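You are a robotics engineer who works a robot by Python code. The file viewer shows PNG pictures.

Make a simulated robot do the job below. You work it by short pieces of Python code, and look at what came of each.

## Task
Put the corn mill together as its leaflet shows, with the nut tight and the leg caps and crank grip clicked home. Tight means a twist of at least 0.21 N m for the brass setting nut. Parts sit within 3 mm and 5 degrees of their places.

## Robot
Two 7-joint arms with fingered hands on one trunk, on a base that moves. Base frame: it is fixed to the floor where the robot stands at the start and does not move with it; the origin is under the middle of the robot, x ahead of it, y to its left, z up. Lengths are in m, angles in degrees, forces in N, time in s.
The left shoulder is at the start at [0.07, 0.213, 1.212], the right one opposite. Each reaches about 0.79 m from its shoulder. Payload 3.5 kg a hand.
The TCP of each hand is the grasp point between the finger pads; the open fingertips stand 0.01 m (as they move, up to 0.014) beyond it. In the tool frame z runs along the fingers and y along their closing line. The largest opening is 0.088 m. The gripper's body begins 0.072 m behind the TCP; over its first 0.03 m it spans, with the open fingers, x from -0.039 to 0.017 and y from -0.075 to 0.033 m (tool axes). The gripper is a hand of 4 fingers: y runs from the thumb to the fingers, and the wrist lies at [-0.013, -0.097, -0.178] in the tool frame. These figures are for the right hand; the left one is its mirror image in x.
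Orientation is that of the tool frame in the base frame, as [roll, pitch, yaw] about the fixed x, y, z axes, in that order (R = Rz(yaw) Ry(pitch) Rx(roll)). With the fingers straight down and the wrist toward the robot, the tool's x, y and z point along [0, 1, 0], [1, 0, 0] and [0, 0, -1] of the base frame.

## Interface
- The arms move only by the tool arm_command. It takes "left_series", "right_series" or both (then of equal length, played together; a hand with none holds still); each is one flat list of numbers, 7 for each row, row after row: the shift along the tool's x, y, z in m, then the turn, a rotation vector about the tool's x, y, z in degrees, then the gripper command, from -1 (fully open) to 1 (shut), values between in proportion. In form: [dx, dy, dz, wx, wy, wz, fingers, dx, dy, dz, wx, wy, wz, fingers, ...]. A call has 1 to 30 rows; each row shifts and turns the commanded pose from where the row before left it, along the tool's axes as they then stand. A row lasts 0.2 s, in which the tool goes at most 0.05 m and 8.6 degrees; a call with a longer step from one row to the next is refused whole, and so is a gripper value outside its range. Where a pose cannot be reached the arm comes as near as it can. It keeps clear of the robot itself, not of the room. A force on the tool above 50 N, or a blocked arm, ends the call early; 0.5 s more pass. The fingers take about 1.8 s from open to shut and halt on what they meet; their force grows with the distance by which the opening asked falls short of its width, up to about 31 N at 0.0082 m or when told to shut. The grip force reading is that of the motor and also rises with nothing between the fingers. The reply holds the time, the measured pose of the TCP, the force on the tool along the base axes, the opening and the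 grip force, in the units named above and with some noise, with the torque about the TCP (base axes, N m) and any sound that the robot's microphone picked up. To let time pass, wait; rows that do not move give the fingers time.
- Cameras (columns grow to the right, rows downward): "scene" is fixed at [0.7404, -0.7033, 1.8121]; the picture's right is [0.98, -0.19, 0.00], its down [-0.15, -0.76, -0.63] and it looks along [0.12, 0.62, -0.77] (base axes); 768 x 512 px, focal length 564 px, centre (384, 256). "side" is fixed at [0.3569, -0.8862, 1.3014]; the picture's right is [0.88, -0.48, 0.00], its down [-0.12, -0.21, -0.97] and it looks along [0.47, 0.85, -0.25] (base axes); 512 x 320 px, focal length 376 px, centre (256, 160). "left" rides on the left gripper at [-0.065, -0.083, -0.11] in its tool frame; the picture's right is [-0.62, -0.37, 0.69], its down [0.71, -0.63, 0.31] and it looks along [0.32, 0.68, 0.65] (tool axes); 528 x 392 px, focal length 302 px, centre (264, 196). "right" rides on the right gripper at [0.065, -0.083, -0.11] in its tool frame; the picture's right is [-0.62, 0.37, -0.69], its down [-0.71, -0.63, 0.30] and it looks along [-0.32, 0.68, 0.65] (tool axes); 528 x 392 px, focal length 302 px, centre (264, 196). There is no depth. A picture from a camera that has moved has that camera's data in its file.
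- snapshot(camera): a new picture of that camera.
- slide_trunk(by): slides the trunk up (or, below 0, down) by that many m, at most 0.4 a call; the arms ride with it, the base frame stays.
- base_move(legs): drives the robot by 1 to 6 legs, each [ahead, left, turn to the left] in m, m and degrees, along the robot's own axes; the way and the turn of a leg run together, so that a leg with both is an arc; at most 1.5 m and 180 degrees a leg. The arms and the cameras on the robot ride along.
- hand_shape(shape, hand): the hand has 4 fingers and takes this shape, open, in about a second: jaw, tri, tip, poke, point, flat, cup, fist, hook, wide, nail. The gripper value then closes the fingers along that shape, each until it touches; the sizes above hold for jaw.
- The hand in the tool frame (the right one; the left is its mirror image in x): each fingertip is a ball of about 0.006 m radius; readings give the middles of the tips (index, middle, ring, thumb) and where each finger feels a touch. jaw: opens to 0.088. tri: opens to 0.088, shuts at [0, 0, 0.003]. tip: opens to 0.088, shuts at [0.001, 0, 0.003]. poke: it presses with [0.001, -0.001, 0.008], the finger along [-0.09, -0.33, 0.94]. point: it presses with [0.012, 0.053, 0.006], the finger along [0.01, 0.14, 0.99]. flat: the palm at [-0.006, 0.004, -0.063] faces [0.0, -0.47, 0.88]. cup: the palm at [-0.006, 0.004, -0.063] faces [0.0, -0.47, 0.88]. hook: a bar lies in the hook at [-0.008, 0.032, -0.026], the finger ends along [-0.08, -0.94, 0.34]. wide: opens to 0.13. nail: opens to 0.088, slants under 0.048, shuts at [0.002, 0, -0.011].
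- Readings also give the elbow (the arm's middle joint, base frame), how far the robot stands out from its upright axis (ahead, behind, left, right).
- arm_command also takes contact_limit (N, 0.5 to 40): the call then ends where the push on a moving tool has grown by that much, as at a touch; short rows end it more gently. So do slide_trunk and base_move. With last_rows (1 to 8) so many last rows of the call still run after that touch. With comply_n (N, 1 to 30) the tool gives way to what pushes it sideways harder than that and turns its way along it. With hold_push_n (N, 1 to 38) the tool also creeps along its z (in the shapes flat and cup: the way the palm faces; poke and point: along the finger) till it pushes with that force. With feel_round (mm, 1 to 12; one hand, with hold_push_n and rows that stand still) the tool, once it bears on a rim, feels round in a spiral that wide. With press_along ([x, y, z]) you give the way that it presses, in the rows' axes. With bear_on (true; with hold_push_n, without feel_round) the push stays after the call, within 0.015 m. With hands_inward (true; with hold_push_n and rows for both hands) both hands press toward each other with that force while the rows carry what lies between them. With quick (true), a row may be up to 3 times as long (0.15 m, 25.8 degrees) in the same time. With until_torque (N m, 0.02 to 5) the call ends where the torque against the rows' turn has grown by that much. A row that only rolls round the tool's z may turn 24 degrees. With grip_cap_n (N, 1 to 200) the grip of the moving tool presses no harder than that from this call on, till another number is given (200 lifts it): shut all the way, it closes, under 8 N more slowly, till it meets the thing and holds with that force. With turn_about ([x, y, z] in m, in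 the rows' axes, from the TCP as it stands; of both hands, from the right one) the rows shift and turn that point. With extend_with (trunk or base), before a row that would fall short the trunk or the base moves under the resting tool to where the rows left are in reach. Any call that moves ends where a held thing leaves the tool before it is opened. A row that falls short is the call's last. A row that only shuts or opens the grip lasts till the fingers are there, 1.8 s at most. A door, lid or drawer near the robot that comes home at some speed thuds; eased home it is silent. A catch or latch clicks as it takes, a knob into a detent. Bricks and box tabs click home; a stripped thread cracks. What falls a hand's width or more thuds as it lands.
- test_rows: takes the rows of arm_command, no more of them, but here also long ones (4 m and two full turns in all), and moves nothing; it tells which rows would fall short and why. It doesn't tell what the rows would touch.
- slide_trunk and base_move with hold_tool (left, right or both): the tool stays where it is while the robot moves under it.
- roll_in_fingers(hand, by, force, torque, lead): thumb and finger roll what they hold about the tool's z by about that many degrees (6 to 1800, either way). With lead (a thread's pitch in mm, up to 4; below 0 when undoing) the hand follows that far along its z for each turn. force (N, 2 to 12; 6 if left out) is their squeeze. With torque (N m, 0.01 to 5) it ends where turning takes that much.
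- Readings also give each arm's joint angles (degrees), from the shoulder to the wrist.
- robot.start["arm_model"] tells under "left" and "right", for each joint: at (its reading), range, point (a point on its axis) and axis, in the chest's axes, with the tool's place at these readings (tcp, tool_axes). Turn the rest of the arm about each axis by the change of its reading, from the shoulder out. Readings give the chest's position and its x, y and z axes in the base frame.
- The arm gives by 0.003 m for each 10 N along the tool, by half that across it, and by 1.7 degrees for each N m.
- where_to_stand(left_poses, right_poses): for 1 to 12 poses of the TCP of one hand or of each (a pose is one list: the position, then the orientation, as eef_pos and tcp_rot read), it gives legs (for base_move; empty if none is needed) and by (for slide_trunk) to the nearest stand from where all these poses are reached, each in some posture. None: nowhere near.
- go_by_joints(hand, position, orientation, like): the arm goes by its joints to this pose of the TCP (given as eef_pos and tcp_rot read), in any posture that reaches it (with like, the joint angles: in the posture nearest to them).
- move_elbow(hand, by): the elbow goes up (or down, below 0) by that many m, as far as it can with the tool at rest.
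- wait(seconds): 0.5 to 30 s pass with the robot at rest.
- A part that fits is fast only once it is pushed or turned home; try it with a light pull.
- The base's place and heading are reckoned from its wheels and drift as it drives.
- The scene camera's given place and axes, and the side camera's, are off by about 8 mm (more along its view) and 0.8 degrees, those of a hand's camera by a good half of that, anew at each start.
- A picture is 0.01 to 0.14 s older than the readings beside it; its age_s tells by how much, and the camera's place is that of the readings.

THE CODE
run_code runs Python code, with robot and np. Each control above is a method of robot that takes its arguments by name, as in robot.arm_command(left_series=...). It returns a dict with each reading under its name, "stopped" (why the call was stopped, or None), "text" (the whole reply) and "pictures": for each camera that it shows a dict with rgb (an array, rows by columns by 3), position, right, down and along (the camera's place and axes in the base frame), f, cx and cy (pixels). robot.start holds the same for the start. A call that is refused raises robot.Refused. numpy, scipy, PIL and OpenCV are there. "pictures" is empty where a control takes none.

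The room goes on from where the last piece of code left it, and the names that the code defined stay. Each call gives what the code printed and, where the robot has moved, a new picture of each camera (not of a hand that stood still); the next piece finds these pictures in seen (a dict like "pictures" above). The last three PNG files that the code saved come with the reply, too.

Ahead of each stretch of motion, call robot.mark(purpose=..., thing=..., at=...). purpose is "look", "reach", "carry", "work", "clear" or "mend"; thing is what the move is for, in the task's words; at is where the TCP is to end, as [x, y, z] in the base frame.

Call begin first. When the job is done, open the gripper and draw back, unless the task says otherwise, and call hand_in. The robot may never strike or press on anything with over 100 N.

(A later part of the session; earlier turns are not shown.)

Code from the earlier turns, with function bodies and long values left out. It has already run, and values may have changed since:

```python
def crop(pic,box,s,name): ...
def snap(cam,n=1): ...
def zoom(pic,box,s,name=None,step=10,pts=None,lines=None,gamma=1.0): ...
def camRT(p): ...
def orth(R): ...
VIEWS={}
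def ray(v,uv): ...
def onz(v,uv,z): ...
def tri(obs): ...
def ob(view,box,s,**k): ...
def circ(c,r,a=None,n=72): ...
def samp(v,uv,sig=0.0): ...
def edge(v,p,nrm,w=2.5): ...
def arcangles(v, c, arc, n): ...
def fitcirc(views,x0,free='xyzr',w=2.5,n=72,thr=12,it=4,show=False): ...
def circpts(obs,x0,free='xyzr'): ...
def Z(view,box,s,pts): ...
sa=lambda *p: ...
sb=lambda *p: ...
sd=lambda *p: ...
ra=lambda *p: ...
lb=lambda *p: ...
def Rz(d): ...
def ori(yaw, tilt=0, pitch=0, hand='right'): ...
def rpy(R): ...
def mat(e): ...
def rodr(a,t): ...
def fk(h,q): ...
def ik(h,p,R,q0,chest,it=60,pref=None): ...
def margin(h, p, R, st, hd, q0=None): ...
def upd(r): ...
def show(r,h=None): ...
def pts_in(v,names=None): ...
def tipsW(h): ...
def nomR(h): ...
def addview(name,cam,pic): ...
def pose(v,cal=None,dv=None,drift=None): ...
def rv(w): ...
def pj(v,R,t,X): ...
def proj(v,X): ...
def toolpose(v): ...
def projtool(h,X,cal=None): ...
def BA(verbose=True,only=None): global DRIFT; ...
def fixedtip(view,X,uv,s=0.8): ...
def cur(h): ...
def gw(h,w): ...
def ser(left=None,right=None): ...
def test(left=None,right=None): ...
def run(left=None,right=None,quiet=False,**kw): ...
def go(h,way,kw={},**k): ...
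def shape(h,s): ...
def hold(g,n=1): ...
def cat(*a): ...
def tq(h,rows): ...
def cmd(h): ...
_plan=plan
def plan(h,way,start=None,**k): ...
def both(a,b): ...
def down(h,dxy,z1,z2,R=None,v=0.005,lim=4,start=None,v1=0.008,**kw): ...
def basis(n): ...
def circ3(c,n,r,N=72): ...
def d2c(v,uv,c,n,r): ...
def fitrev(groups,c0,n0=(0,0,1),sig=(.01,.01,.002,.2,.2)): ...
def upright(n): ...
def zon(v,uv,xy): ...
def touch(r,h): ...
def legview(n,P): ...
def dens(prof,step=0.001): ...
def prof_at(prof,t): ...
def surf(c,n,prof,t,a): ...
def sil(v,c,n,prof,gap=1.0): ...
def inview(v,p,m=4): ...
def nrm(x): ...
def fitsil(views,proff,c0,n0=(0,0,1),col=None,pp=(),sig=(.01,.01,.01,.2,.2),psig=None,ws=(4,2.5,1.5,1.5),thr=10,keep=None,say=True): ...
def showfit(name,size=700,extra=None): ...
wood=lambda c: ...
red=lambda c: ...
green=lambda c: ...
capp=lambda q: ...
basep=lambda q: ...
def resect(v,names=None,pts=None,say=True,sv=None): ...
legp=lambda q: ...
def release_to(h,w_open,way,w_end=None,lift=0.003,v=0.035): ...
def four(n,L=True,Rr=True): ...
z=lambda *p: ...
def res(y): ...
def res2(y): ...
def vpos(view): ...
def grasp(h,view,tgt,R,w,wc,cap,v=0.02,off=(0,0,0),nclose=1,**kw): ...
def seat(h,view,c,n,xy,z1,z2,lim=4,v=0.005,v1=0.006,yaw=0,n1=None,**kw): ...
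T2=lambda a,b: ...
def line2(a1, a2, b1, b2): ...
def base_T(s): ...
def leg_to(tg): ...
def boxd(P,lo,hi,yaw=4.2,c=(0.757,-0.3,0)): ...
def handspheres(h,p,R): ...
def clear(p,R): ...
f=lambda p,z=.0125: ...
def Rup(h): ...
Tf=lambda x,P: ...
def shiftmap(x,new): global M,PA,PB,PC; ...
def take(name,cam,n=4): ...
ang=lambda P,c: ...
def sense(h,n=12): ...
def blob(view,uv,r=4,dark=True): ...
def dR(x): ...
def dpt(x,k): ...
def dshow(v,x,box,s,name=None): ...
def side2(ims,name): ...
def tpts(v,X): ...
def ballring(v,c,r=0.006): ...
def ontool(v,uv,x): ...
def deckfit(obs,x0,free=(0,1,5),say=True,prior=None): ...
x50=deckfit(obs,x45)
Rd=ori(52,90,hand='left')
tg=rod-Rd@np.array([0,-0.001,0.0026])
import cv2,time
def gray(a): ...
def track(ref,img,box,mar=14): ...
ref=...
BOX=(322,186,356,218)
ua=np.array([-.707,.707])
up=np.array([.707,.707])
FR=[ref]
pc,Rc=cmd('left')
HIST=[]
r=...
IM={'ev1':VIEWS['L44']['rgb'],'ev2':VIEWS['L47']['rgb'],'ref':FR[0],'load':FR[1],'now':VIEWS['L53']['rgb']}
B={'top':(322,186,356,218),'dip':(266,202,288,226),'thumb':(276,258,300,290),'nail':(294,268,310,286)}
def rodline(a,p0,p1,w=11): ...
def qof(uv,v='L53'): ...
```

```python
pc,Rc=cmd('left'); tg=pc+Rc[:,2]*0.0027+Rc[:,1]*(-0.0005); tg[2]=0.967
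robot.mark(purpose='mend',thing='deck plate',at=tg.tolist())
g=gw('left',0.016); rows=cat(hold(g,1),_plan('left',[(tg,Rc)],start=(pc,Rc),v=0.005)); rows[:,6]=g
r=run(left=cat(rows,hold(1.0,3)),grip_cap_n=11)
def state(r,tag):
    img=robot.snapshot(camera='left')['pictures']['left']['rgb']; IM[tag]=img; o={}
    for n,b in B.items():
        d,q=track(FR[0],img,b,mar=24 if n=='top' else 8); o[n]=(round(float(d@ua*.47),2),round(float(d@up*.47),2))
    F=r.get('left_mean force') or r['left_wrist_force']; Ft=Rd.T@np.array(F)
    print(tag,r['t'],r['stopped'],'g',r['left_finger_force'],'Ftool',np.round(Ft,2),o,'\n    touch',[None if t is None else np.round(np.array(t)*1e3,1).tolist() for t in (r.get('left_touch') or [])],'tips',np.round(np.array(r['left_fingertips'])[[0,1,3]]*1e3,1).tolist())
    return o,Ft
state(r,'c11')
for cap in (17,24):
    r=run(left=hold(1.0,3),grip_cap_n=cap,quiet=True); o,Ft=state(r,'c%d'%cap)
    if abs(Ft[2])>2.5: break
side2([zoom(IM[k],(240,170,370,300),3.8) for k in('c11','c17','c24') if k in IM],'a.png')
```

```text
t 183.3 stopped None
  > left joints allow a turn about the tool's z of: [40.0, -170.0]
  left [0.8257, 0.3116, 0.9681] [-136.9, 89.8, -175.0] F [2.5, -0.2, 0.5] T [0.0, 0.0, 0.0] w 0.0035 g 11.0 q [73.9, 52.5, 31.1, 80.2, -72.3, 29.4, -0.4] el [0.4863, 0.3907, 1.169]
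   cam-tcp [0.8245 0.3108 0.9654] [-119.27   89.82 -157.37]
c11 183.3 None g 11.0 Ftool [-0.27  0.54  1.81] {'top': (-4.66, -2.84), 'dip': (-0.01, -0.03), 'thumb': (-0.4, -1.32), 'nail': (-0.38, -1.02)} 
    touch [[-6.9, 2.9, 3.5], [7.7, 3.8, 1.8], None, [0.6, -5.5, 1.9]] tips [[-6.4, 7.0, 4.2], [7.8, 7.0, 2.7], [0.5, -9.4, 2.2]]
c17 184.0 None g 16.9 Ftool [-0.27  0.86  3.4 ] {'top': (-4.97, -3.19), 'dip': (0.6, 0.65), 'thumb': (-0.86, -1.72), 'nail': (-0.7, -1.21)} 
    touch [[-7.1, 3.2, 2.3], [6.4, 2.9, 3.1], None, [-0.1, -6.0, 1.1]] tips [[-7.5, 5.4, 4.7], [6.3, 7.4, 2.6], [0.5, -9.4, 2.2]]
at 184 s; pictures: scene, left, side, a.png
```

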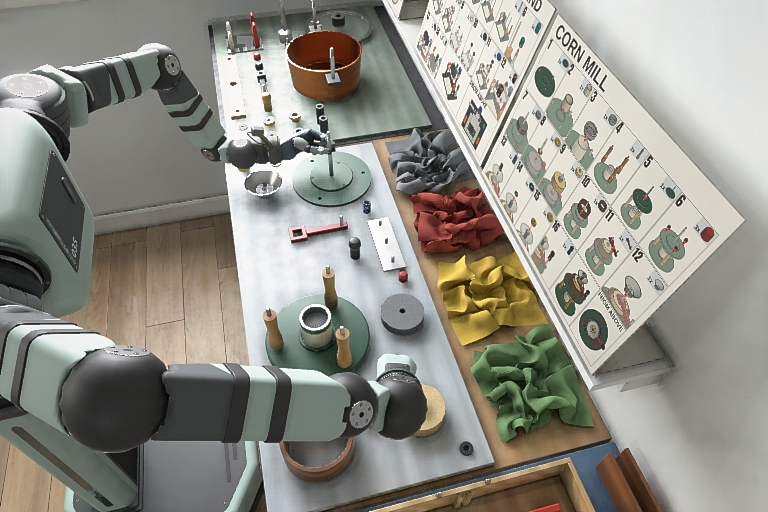

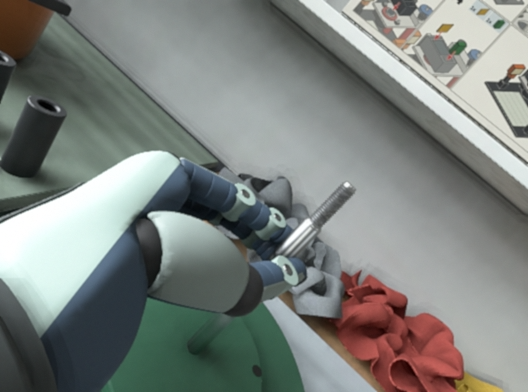

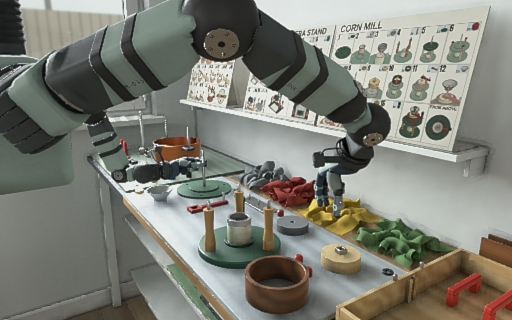

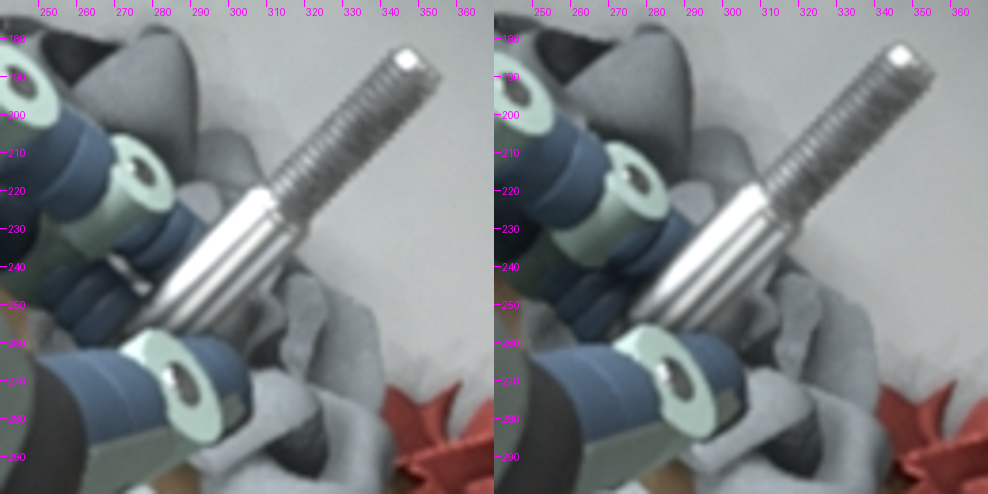

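```python
def rel(o): return o['top'][1]-0.5*(o['dip'][1]+0.5*(o['thumb'][1]+o['nail'][1]))
pc,Rc=cmd('left'); tg=pc-Rc[:,2]*0.0016
robot.mark(purpose='mend',thing='deck plate',at=tg.tolist())
rows=cat(hold(1.0,2),_plan('left',[(tg,Rc)],start=(pc,Rc),n=1,ease=False),hold(1.0,3))
r=run(left=rows,grip_cap_n=3,quiet=True); o,Ft=state(r,'s1'); print('rel',rel(o))
zoom(IM['s1'],(240,170,370,300),6,'a.png')
```

```text
s1 185.7 None g 3.2 Ftool [-0.17  1.72  3.01] {'top': (-4.97, -2.1), 'dip': (-0.38, 0.19), 'thumb': (-0.36, -0.68), 'nail': (-0.33, -0.18)} 
    touch [[-7.2, 3.9, 3.2], [8.4, 4.0, 3.8], None, [0.3, -6.7, 2.7]] tips [[-8.4, 7.6, 3.9], [7.7, 8.6, 3.8], [-0.1, -10.6, 3.7]]
rel -1.98
at 186 s; pictures: scene, side, a.png
```

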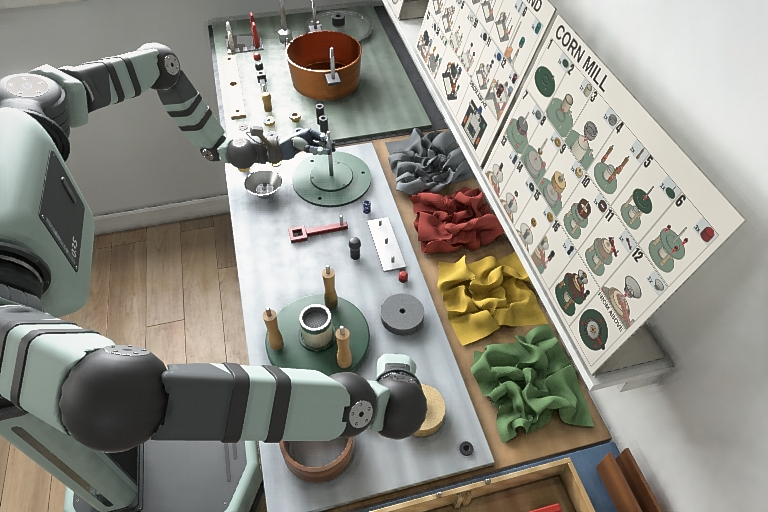

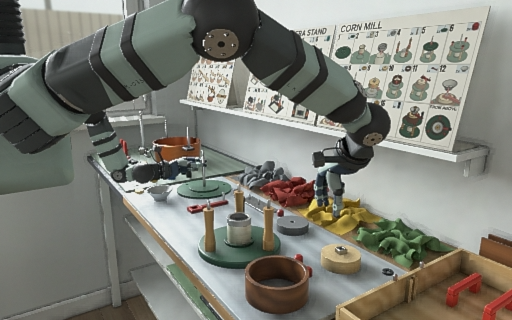

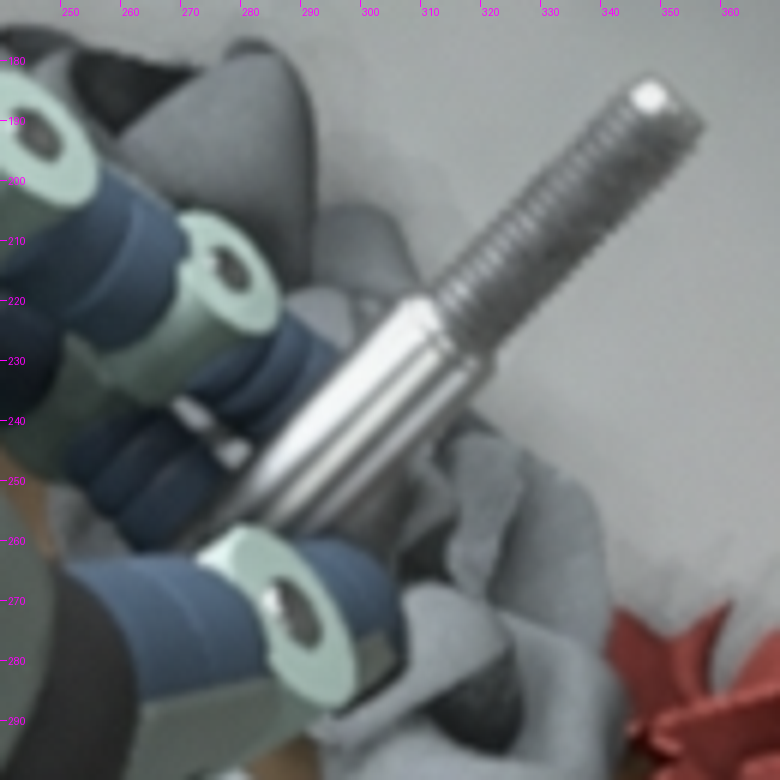

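```python
g=gw('left',0.014)
r=run(left=hold(g,3),grip_cap_n=11,quiet=True); o,Ft=state(r,'o1'); print(r['left_eef_pos'],cmd('left')[0])
four('54',Rr=False)
obs=[('sc54','h1',blob('sc54',(311.5,161),3)),('sc54','h2',blob('sc54',(362.5,172),3)),('sc54','h3',blob('sc54',(319.5,198.3),3))]
x54=deckfit(obs,x50)
obs=[('sc50','h1',blob('sc50',(311.5,161),3)),('sc50','h2',blob('sc50',(362.5,172),3)),('sc50','h3',blob('sc50',(319.5,198.3),3))]
_=deckfit(obs,x50)
v='L54'; L=[ballring(v,c) for c in VIEWS[v]['tips'][[0,1,3]]]
L+=[tpts(v,[[x,-0.001+dy,0.0026+dz] for x in np.linspace(-.05,0,30)]) for dy,dz in((-.0041,.0029),(.0041,-.0029),(0,0))]
zoom(VIEWS[v],(235,170,370,305),7,'a.png',lines=L)
```

```text
o1 187.4 None g 0.0 Ftool [0.07 0.42 0.57] {'top': (-5.22, -1.1), 'dip': (-1.57, -3.74), 'thumb': (1.21, 3.25), 'nail': (1.69, 3.62)} 
    touch [] tips [[-8.2, 13.2, 3.0], [7.3, 13.0, 2.3], [0.0, -13.0, 1.9]]
[0.8236, 0.3113, 0.9677] [0.8228 0.3122 0.9671]
deck [0.8254 0.3103 0.879 ] lean [0. 0.] yaw 0.84 [('sc54', 'h1', [-0.2, -0.1]), ('sc54', 'h2', [0.2, 0.0]), ('sc54', 'h3', [-0.0, 0.0])]
deck [0.8247 0.3107 0.879 ] lean [0. 0.] yaw 1.33 [('sc50', 'h1', [-0.0, -0.0]), ('sc50', 'h2', [-0.0, 0.1]), ('sc50', 'h3', [0.0, -0.1])]
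at 187 s; pictures: scene, left, side, a.png
```

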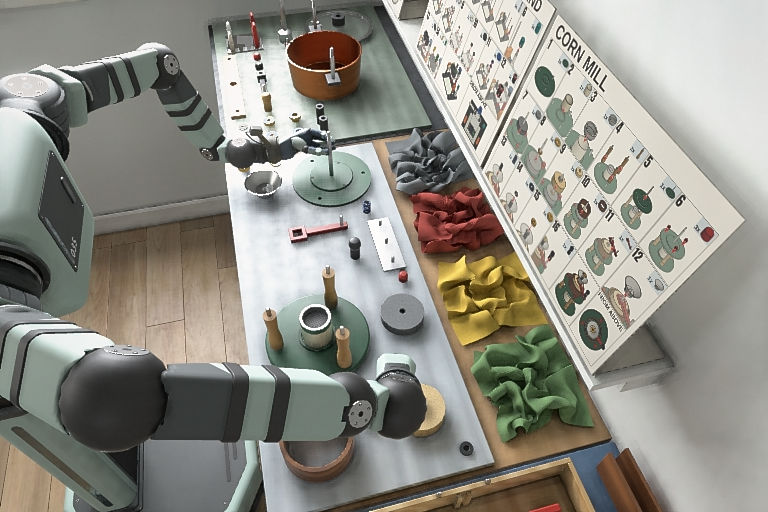

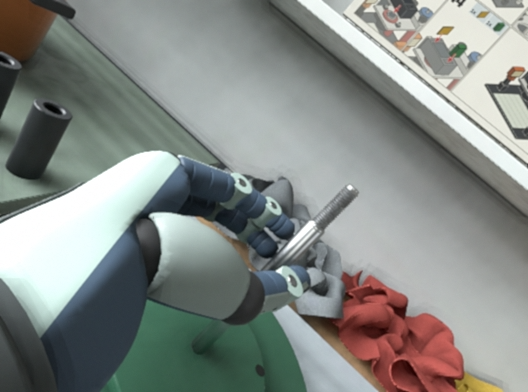

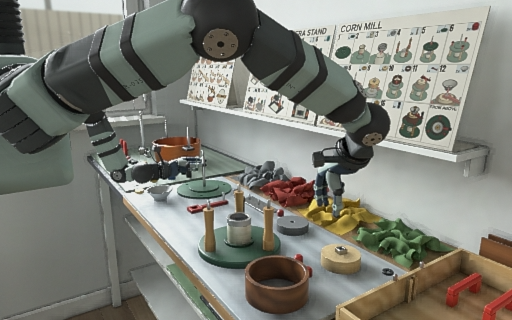

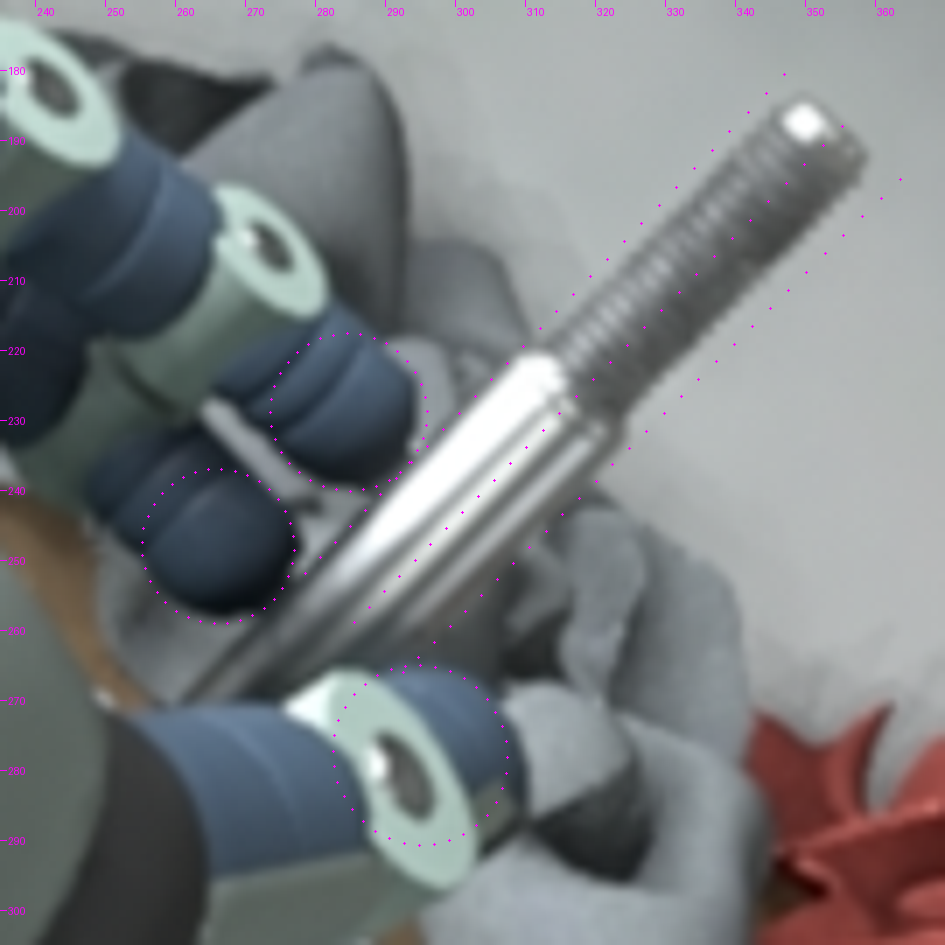

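```python
robot.mark(purpose='reach',thing='deck plate',at=cmd('left')[0].tolist())
for cap in (11,17,24):
    r=run(left=hold(1.0,3),grip_cap_n=cap,quiet=True); o,Ft=state(r,'d%d'%cap); print('   rel',round(rel(o),2))
    if abs(Ft[2])>2.5: break
side2([zoom(IM[k],(240,170,370,300),3.8) for k in('d11','d17','d24') if k in IM],'a.png')
```

```text
d11 189.6 None g 11.0 Ftool [-0.15  0.16  0.47] {'top': (-4.96, -1.59), 'dip': (-0.09, -0.96), 'thumb': (-0.06, -0.94), 'nail': (-0.14, -0.92)} 
    touch [[-6.3, 4.7, 2.9], [7.3, 4.0, 3.0], None, [-0.9, -5.9, 1.5]] tips [[-6.6, 8.1, 3.2], [6.6, 9.3, 3.4], [-0.5, -9.8, 2.1]]
   rel -0.65
d17 190.3 None g 17.1 Ftool [-0.17  0.61  1.98] {'top': (-5.04, -1.53), 'dip': (-0.09, -1.17), 'thumb': (-0.26, -1.6), 'nail': (0.01, -1.07)} 
    touch [[-7.0, 3.8, 3.1], [4.5, 4.5, 2.2], None, [-0.8, -6.6, 1.9]] tips [[-6.6, 8.1, 3.2], [4.6, 7.7, 2.7], [-0.2, -9.3, 2.5]]
   rel -0.28
d24 191.4 None g 24.2 Ftool [-0.47  0.65  3.09] {'top': (-4.86, -1.78), 'dip': (-3.5, 0.03), 'thumb': (-0.41, -2.31), 'nail': (0.04, -1.53)} 
    touch [[-11.9, 4.2, 2.4], [8.5, 4.2, 1.3], None, [-0.1, -5.9, 2.2]] tips [[-12.4, 6.9, 2.7], [9.2, 7.1, 3.7], [-0.2, -9.3, 2.5]]
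   rel -0.84
at 191 s; pictures: scene, left, side, a.png
```

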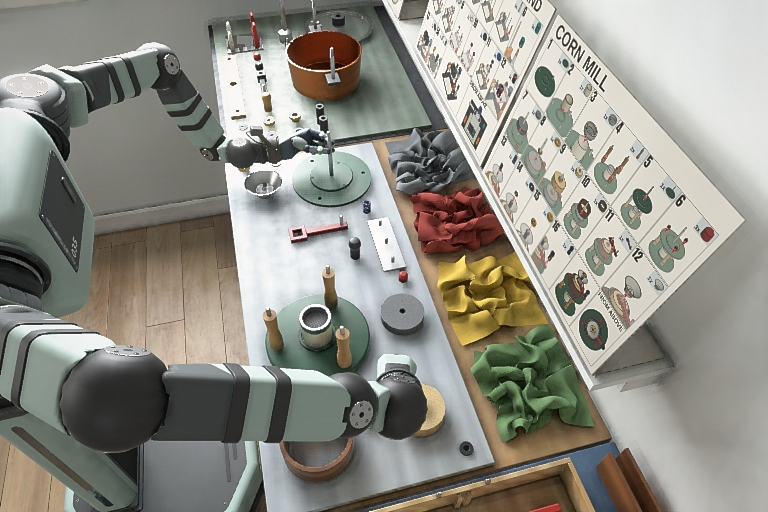

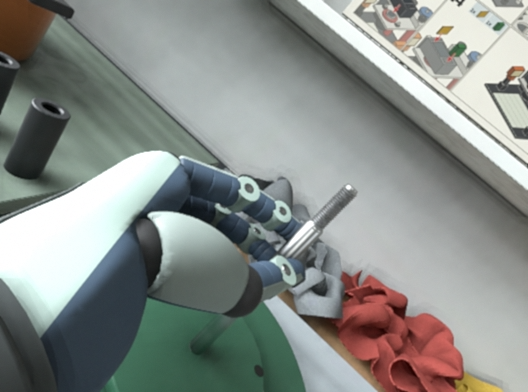

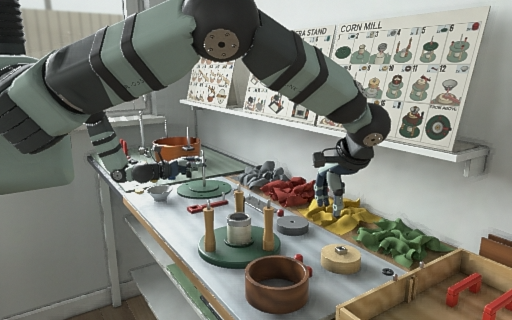

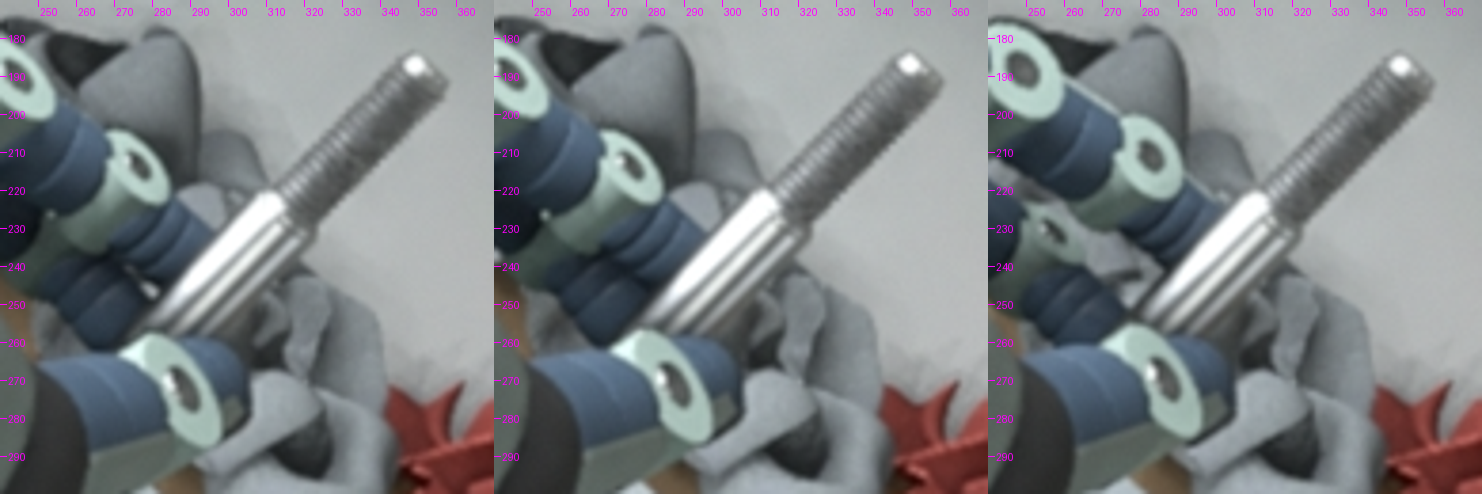

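```python
for i in range(3):
    r=upd(robot.wait(seconds=0.5)); o,Ft=state(r,'w%d'%i)
side2([zoom(IM[k],(200,170,370,300),3) for k in('w0','w1','w2')],'a.png')
```

```text
w0 191.9 None g 24.1 Ftool [0.07 1.51 3.52] {'top': (-4.91, -1.67), 'dip': (-3.93, 0.09), 'thumb': (-0.52, -2.48), 'nail': (-0.09, -1.47)} 
    touch [[-12.3, 3.9, 3.1], [9.3, 4.6, 2.3], None, [0.5, -6.3, 1.5]] tips [[-12.4, 6.9, 2.7], [9.2, 7.1, 3.7], [-0.2, -9.3, 2.5]]
w1 192.4 None g 23.8 Ftool [-0.7   0.88  3.9 ] {'top': (-3.03, -2.39), 'dip': (2.87, -0.74), 'thumb': (0.27, -2.7), 'nail': (0.64, -2.2)} 
    touch [[-3.1, 5.4, 2.5], [8.8, 5.1, 3.7], None, [1.1, -4.9, 1.8]] tips [[-3.4, 7.7, 3.5], [8.5, 8.2, 4.0], [0.4, -8.4, 2.4]]
w2 192.9 None g 24.0 Ftool [-1.64 -0.    3.73] {'top': (-3.04, -2.44), 'dip': (3.15, -0.84), 'thumb': (0.21, -2.7), 'nail': (0.66, -2.11)} 
    touch [[-3.2, 5.3, 2.4], [9.2, 4.9, 3.2], None, [0.9, -3.9, 2.1]] tips [[-3.4, 7.7, 3.5], [8.5, 8.2, 4.0], [0.4, -8.4, 2.4]]
at 193 s; pictures: scene, side, a.png
```

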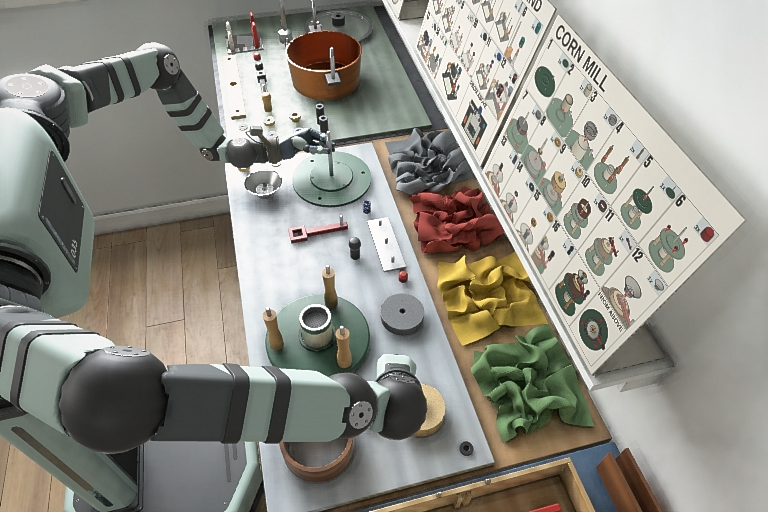

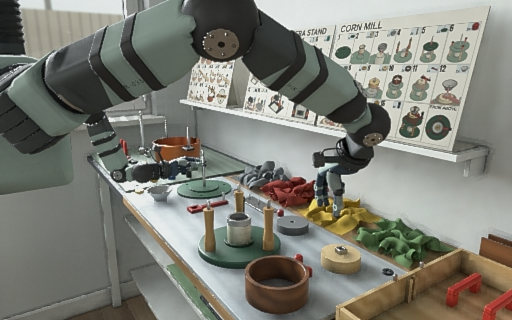

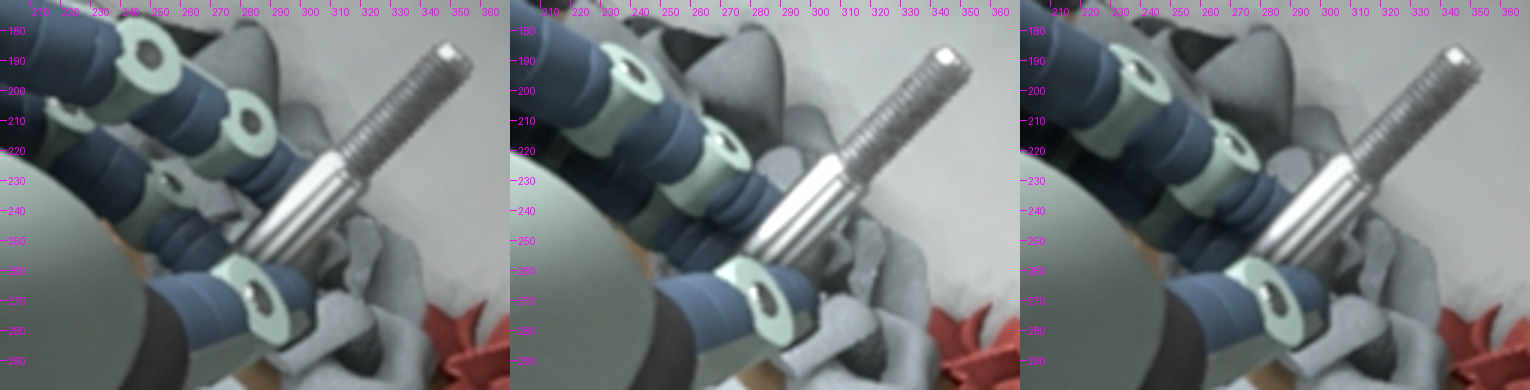

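```python
robot.mark(purpose='mend',thing='deck plate',at=cmd('left')[0].tolist())
r=run(left=hold(gw('left',0.02),1),grip_cap_n=11,quiet=True)
shape('left','tip')
r=run(left=hold(gw('left',0.016),1),quiet=True); o,Ft=state(r,'t0'); print(r['left_fingertips'])
four('55',Rr=False)
obs=[('sc55','h1',blob('sc55',(311.5,161),3)),('sc55','h2',blob('sc55',(362.5,172),3)),('sc55','h3',blob('sc55',(319.5,198.3),3))]
x55=deckfit(obs,x50)
v='L55'; L=[ballring(v,c) for c in VIEWS[v]['tips'][[0,3]]]
L+=[tpts(v,[[x,-0.001+dy,0.0026+dz] for x in np.linspace(-.05,0,30)]) for dy,dz in((-.0041,.0029),(.0041,-.0029),(0,0))]
zoom(VIEWS[v],(200,170,370,315),6.5,'a.png',lines=L)
```

```text
left tip 0.0773 [[0.0008, 0.0487, 0.0021], [0.008, -0.0031, -0.0355], [0.0209, -0.0063, -0.0458], [-0.0005, -0.0488, 0.0022]]
t0 197.6 None g 0.1 Ftool [ 0.02 -0.08  0.03] {'top': (-4.69, -0.94), 'dip': (2.5, -0.01), 'thumb': (1.3, 4.01), 'nail': (1.24, 4.07)} 
    touch [] tips [[-0.6, 14.1, 4.5], [6.9, -2.4, -39.5], [0.5, -14.9, 2.3]]
[[-0.0006, 0.0141, 0.0045], [0.0069, -0.0024, -0.0395], [0.0209, -0.0063, -0.0458], [0.0005, -0.0149, 0.0023]]
deck [0.8254 0.3102 0.879 ] lean [0. 0.] yaw 0.86 [('sc55', 'h1', [-0.2, -0.0]), ('sc55', 'h2', [0.2, 0.0]), ('sc55', 'h3', [-0.0, -0.0])]
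at 198 s; pictures: scene, left, side, a.png
```

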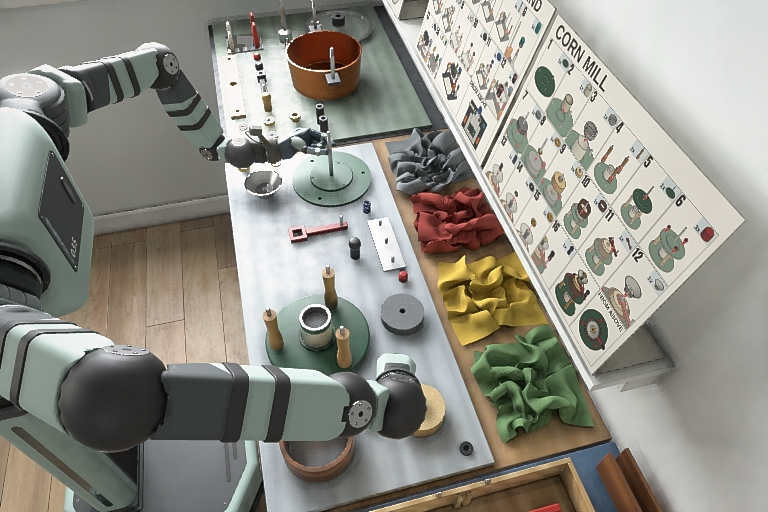

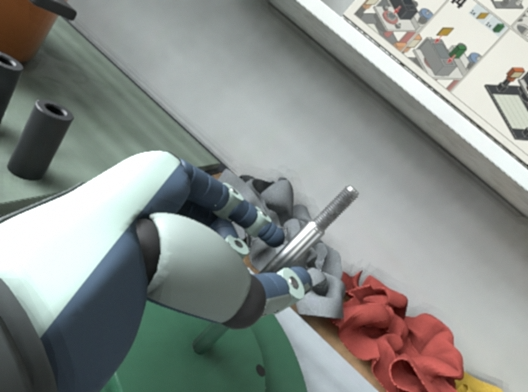

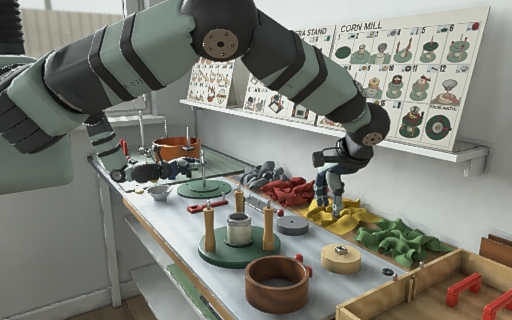

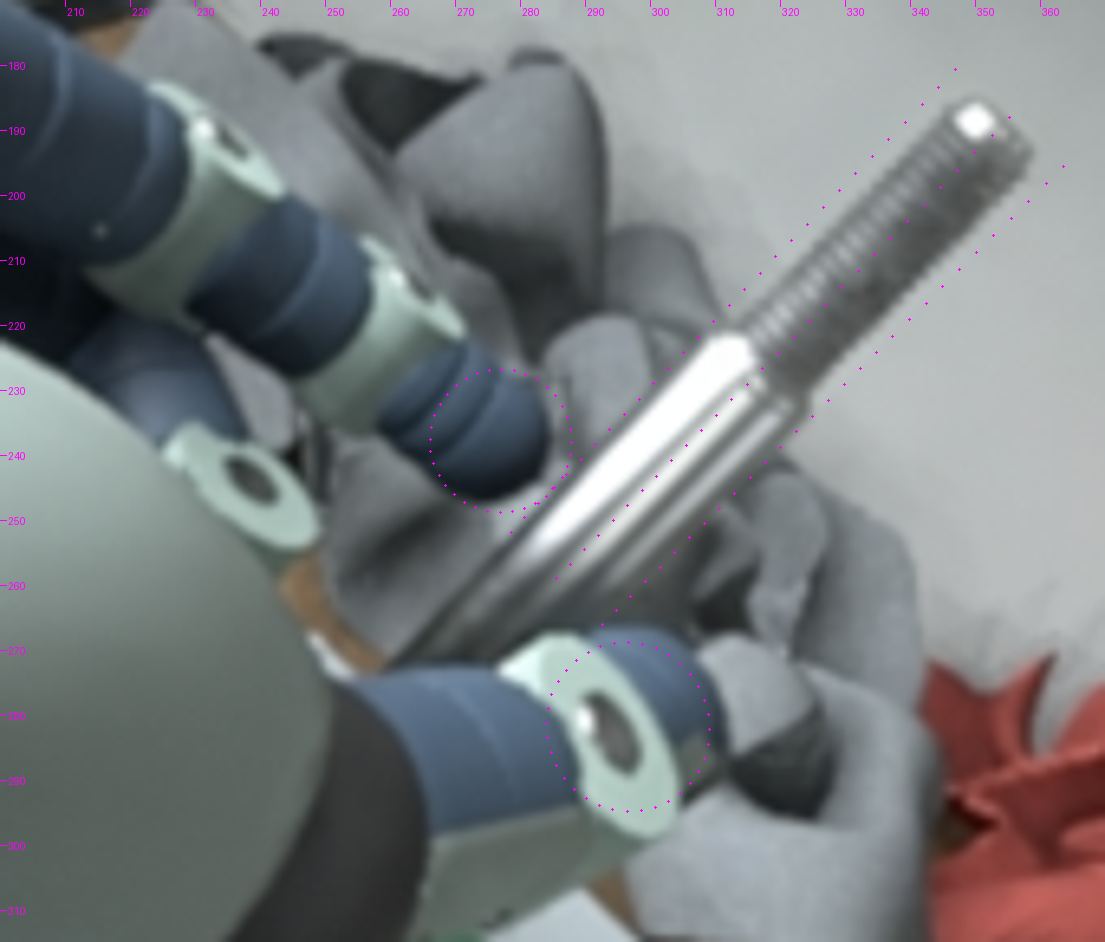

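```python
B2={'top':(328,176,362,208),'dip':(252,208,282,240),'thumb':(274,256,300,290)}
def state2(r,tag,ref):
    img=robot.snapshot(camera='left')['pictures']['left']['rgb']; IM[tag]=img; o={}
    for n,b in B2.items():
        d,q=track(IM[ref],img,b,mar=24 if n=='top' else 9); o[n]=(round(float(d@ua*.47),2),round(float(d@up*.47),2))
    F=r.get('left_mean force') or r['left_wrist_force']; Ft=mat(r['left_tcp_rot']).T@np.array(F)
    print(tag,r['t'],r['stopped'],'g',r['left_finger_force'],'Ftool',np.round(Ft,2),o,'\n    touch',[None if t is None else np.round(np.array(t)*1e3,1).tolist() for t in (r.get('left_touch') or [])],'tips',np.round(np.array(r['left_fingertips'])[[0,3]]*1e3,1).tolist())
    return o,Ft
robot.mark(purpose='reach',thing='deck plate',at=cmd('left')[0].tolist())
r=run(left=hold(1.0,3),grip_cap_n=11,quiet=True); o,Ft=state2(r,'e11','e11')
r=run(left=hold(1.0,4),grip_cap_n=16,quiet=True); o,Ft=state2(r,'e16','e11')
r=upd(robot.wait(seconds=0.6)); o,Ft=state2(r,'e16b','e11')
side2([zoom(IM[k],(210,170,370,300),3.2) for k in('e11','e16','e16b')],'a.png')
```

```text
e11 199.2 None g 10.6 Ftool [ 0.18  0.41 -0.07] {'top': (0.0, 0.0), 'dip': (-0.0, -0.0), 'thumb': (0.0, 0.0)} 
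    touch [[-1.4, 4.0, 4.0], None, None, [0.2, -6.8, 2.5]] tips [[-1.5, 6.8, 4.6], [0.1, -10.0, 2.3]]
e16 200.8 None g 15.4 Ftool [ 0.18  0.58 -0.29] {'top': (0.01, -0.13), 'dip': (0.09, -0.22), 'thumb': (-0.17, -0.41)} 
    touch [[-0.8, 3.9, 3.7], None, None, [0.0, -6.2, 4.1]] tips [[-0.7, 7.4, 2.9], [0.1, -10.0, 2.3]]
e16b 201.4 None g 15.9 Ftool [ 0.13  0.22 -1.35] {'top': (0.03, -0.1), 'dip': (0.1, -0.23), 'thumb': (-0.16, -0.41)} 
    touch [[-1.2, 3.5, 3.3], None, None, [0.1, -6.5, 3.1]] tips [[-0.7, 7.4, 2.9], [0.1, -10.0, 2.3]]
at 201 s; pictures: scene, left, side, a.png
```

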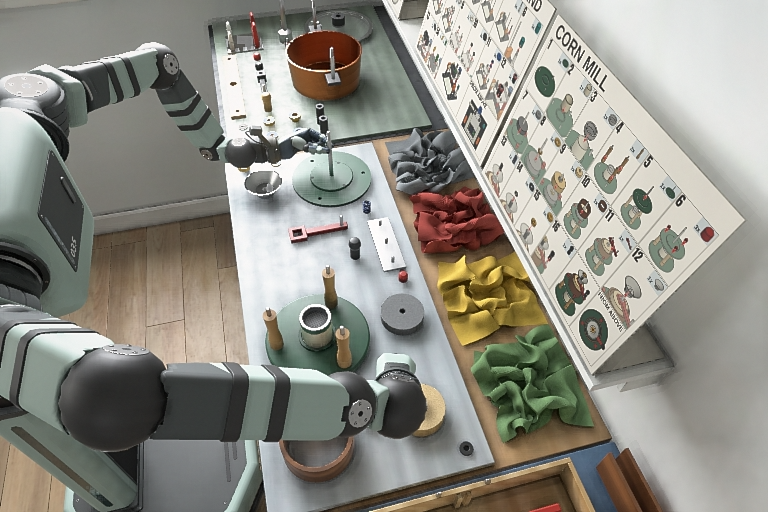

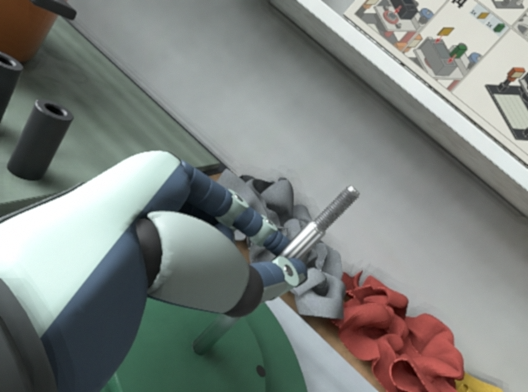

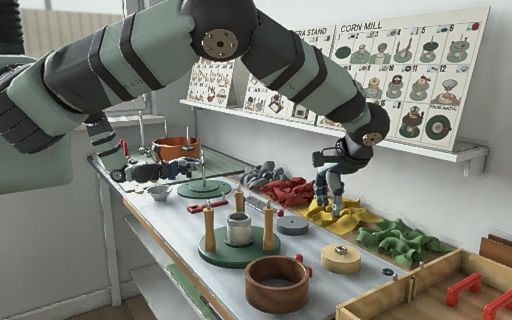

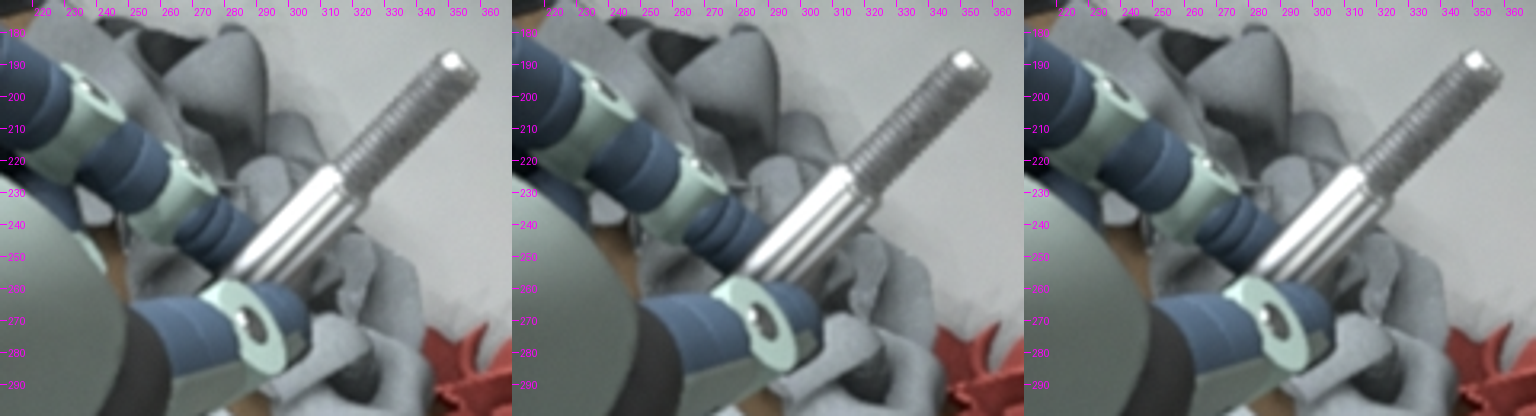

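```python
pc,Rc=cmd('left'); robot.mark(purpose='carry',thing='deck plate',at=(pc+[0,0,.009]).tolist())
r=run(left=_plan('left',[(pc+[0,0,.009],Rc)],start=(pc,Rc),n=5),quiet=True); H=[]; bad=False
for i in range(4):
    o,Ft=state2(r,'f%d'%i,'e16b'); H.append(o['top'])
    if abs(H[-1][1])>1.4 or H[-1][0]>6 or r['stopped'] or (i>1 and (abs(H[-1][1]-H[-2][1])>.35 or H[-1][0]-H[-2][0]>.5)): bad=True; break
    if i<3: r=upd(robot.wait(seconds=0.5))
if bad:
    p2,R2=cmd('left'); dz=max(0.001,0.011-H[-1][0]*1e-3); robot.mark(purpose='mend',thing='deck plate',at=(p2-[0,0,dz]).tolist())
    r=run(left=_plan('left',[(p2-[0,0,dz],R2)],start=(p2,R2),n=2,ease=False)); touch(r,'left'); print('SET DOWN')
side2([zoom(IM[k],(210,170,370,300),3.2) for k in('e16b','f0','f%d'%i)],'a.png')
```

```text
f0 202.6 None g 15.8 Ftool [ 8.8  -0.01 -0.17] {'top': (3.54, 1.57), 'dip': (0.26, 0.09), 'thumb': (1.86, -0.29)} 
    touch [[-1.0, 3.5, 3.0], None, None, [2.7, -6.5, 3.2]] tips [[-0.7, 7.4, 2.9], [1.9, -9.5, 2.8]]
t 203.4 stopped None
  > left joints allow a turn about the tool's z of: [40.0, -170.0]
  left [0.8235, 0.3132, 0.9693] [-109.1, 89.9, -146.9] F [-1.2, 1.3, -2.3] T [-0.01, 0.04, 0.02] w 0.0038 g 16.1 q [74.2, 52.9, 30.8, 80.6, -72.7, 29.3, -0.7] el [0.4812, 0.3949, 1.1679]
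   cam-tcp [0.8234 0.3136 0.9675] [ -76.2    89.8  -114.19]
[[-0.0014, 0.0074, 0.0037], [0.0064, -0.0016, -0.049], [0.0218, -0.0047, -0.0552], [-0.0003, -0.0076, 0.0017]] ['left_touch: [[-0.0015, 0.0053, 0.0035], -, -, [0.0005, -0.0045, 0.0031]]']
SET DOWN
at 203 s; pictures: scene, side, a.png
```

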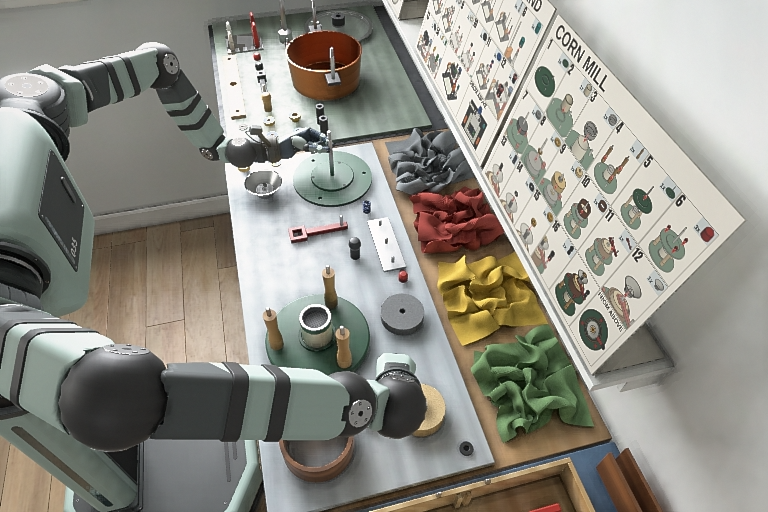

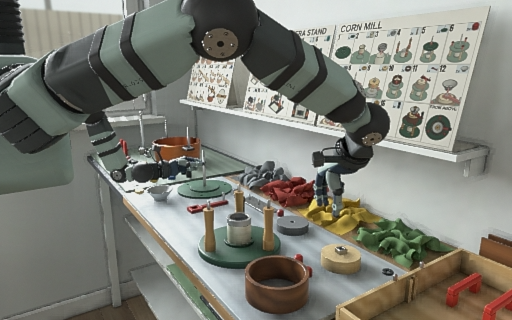

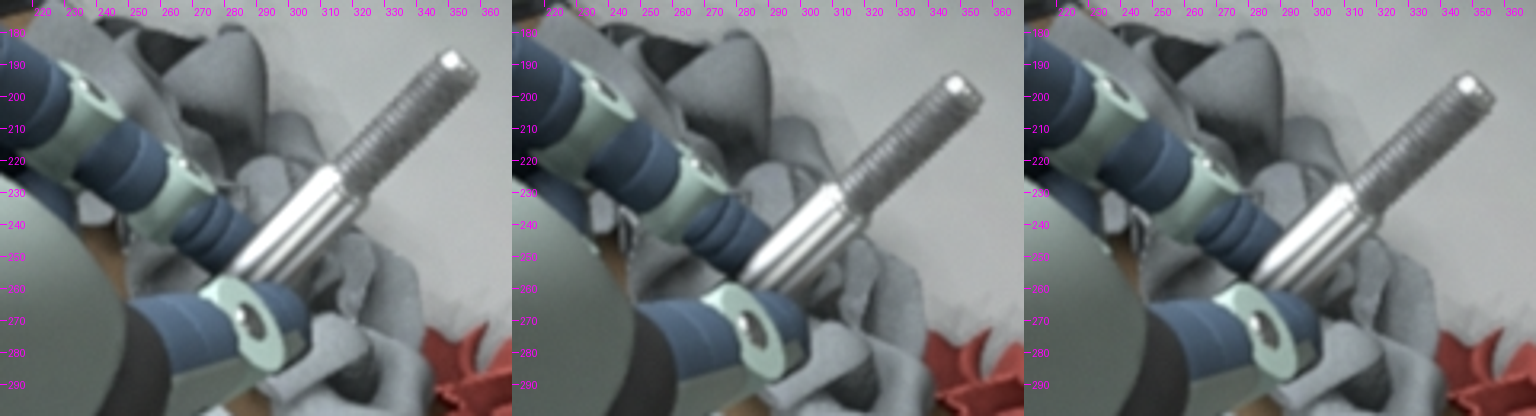

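```python
o,Ft=state2(r,'g0','e16b')
four('56',Rr=False)
obs=[('sc56','h1',blob('sc56',(311.5,161),3)),('sc56','h2',blob('sc56',(362.5,172),3)),('sc56','h3',blob('sc56',(319.5,198.3),3))]
x56=deckfit(obs,x50); x56b=deckfit(obs,x50,free=(0,1,2,3,4,5),prior=np.r_[.01,.01,.003,.05,.05,.2])
side2([zoom(IM[k],(150,170,370,392),2.4) for k in('e16b','f0','g0')],'a.png')
side2([zoom(VIEWS[v],(165,140,245,205),9) for v in('sd55','sd56')],'b.png')
for k in('f0','g0'): print(k,'foot',track(IM['e16b'],IM[k],(185,335,215,365),mar=20),'screw',track(IM['e16b'],IM[k],(250,360,272,380),mar=12))
print(cmd('left')[0])
```

```text
g0 203.4 None g 16.1 Ftool [ 2.3   0.3  -1.74] {'top': (1.57, -0.29), 'dip': (-0.23, -0.06), 'thumb': (0.1, -1.23)} 
    touch [[-1.5, 5.3, 3.5], None, None, [0.5, -4.5, 3.1]] tips [[-1.4, 7.4, 3.7], [-0.3, -7.6, 1.7]]
deck [0.8273 0.3107 0.879 ] lean [0. 0.] yaw -0.13 [('sc56', 'h1', [-0.0, -0.1]), ('sc56', 'h2', [0.1, -0.1]), ('sc56', 'h3', [-0.1, 0.1])]
deck [0.8274 0.3117 0.878 ] lean [0.21 0.16] yaw -0.06 [('sc56', 'h1', [-0.0, 0.0]), ('sc56', 'h2', [0.1, -0.0]), ('sc56', 'h3', [-0.0, 0.0])]
f0 foot (array([-3.4921, -0.5586]), np.float32(0.9873231)) screw (array([-4.9148, -0.8544]), np.float32(0.9937555))
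g0 foot (array([-0.8349, -0.2805]), np.float32(0.9953744)) screw (array([-1.1175,  1.1668]), np.float32(0.9952351))
[0.823  0.3123 0.9686]
at 203 s; pictures: scene, side, a.png, b.png
```

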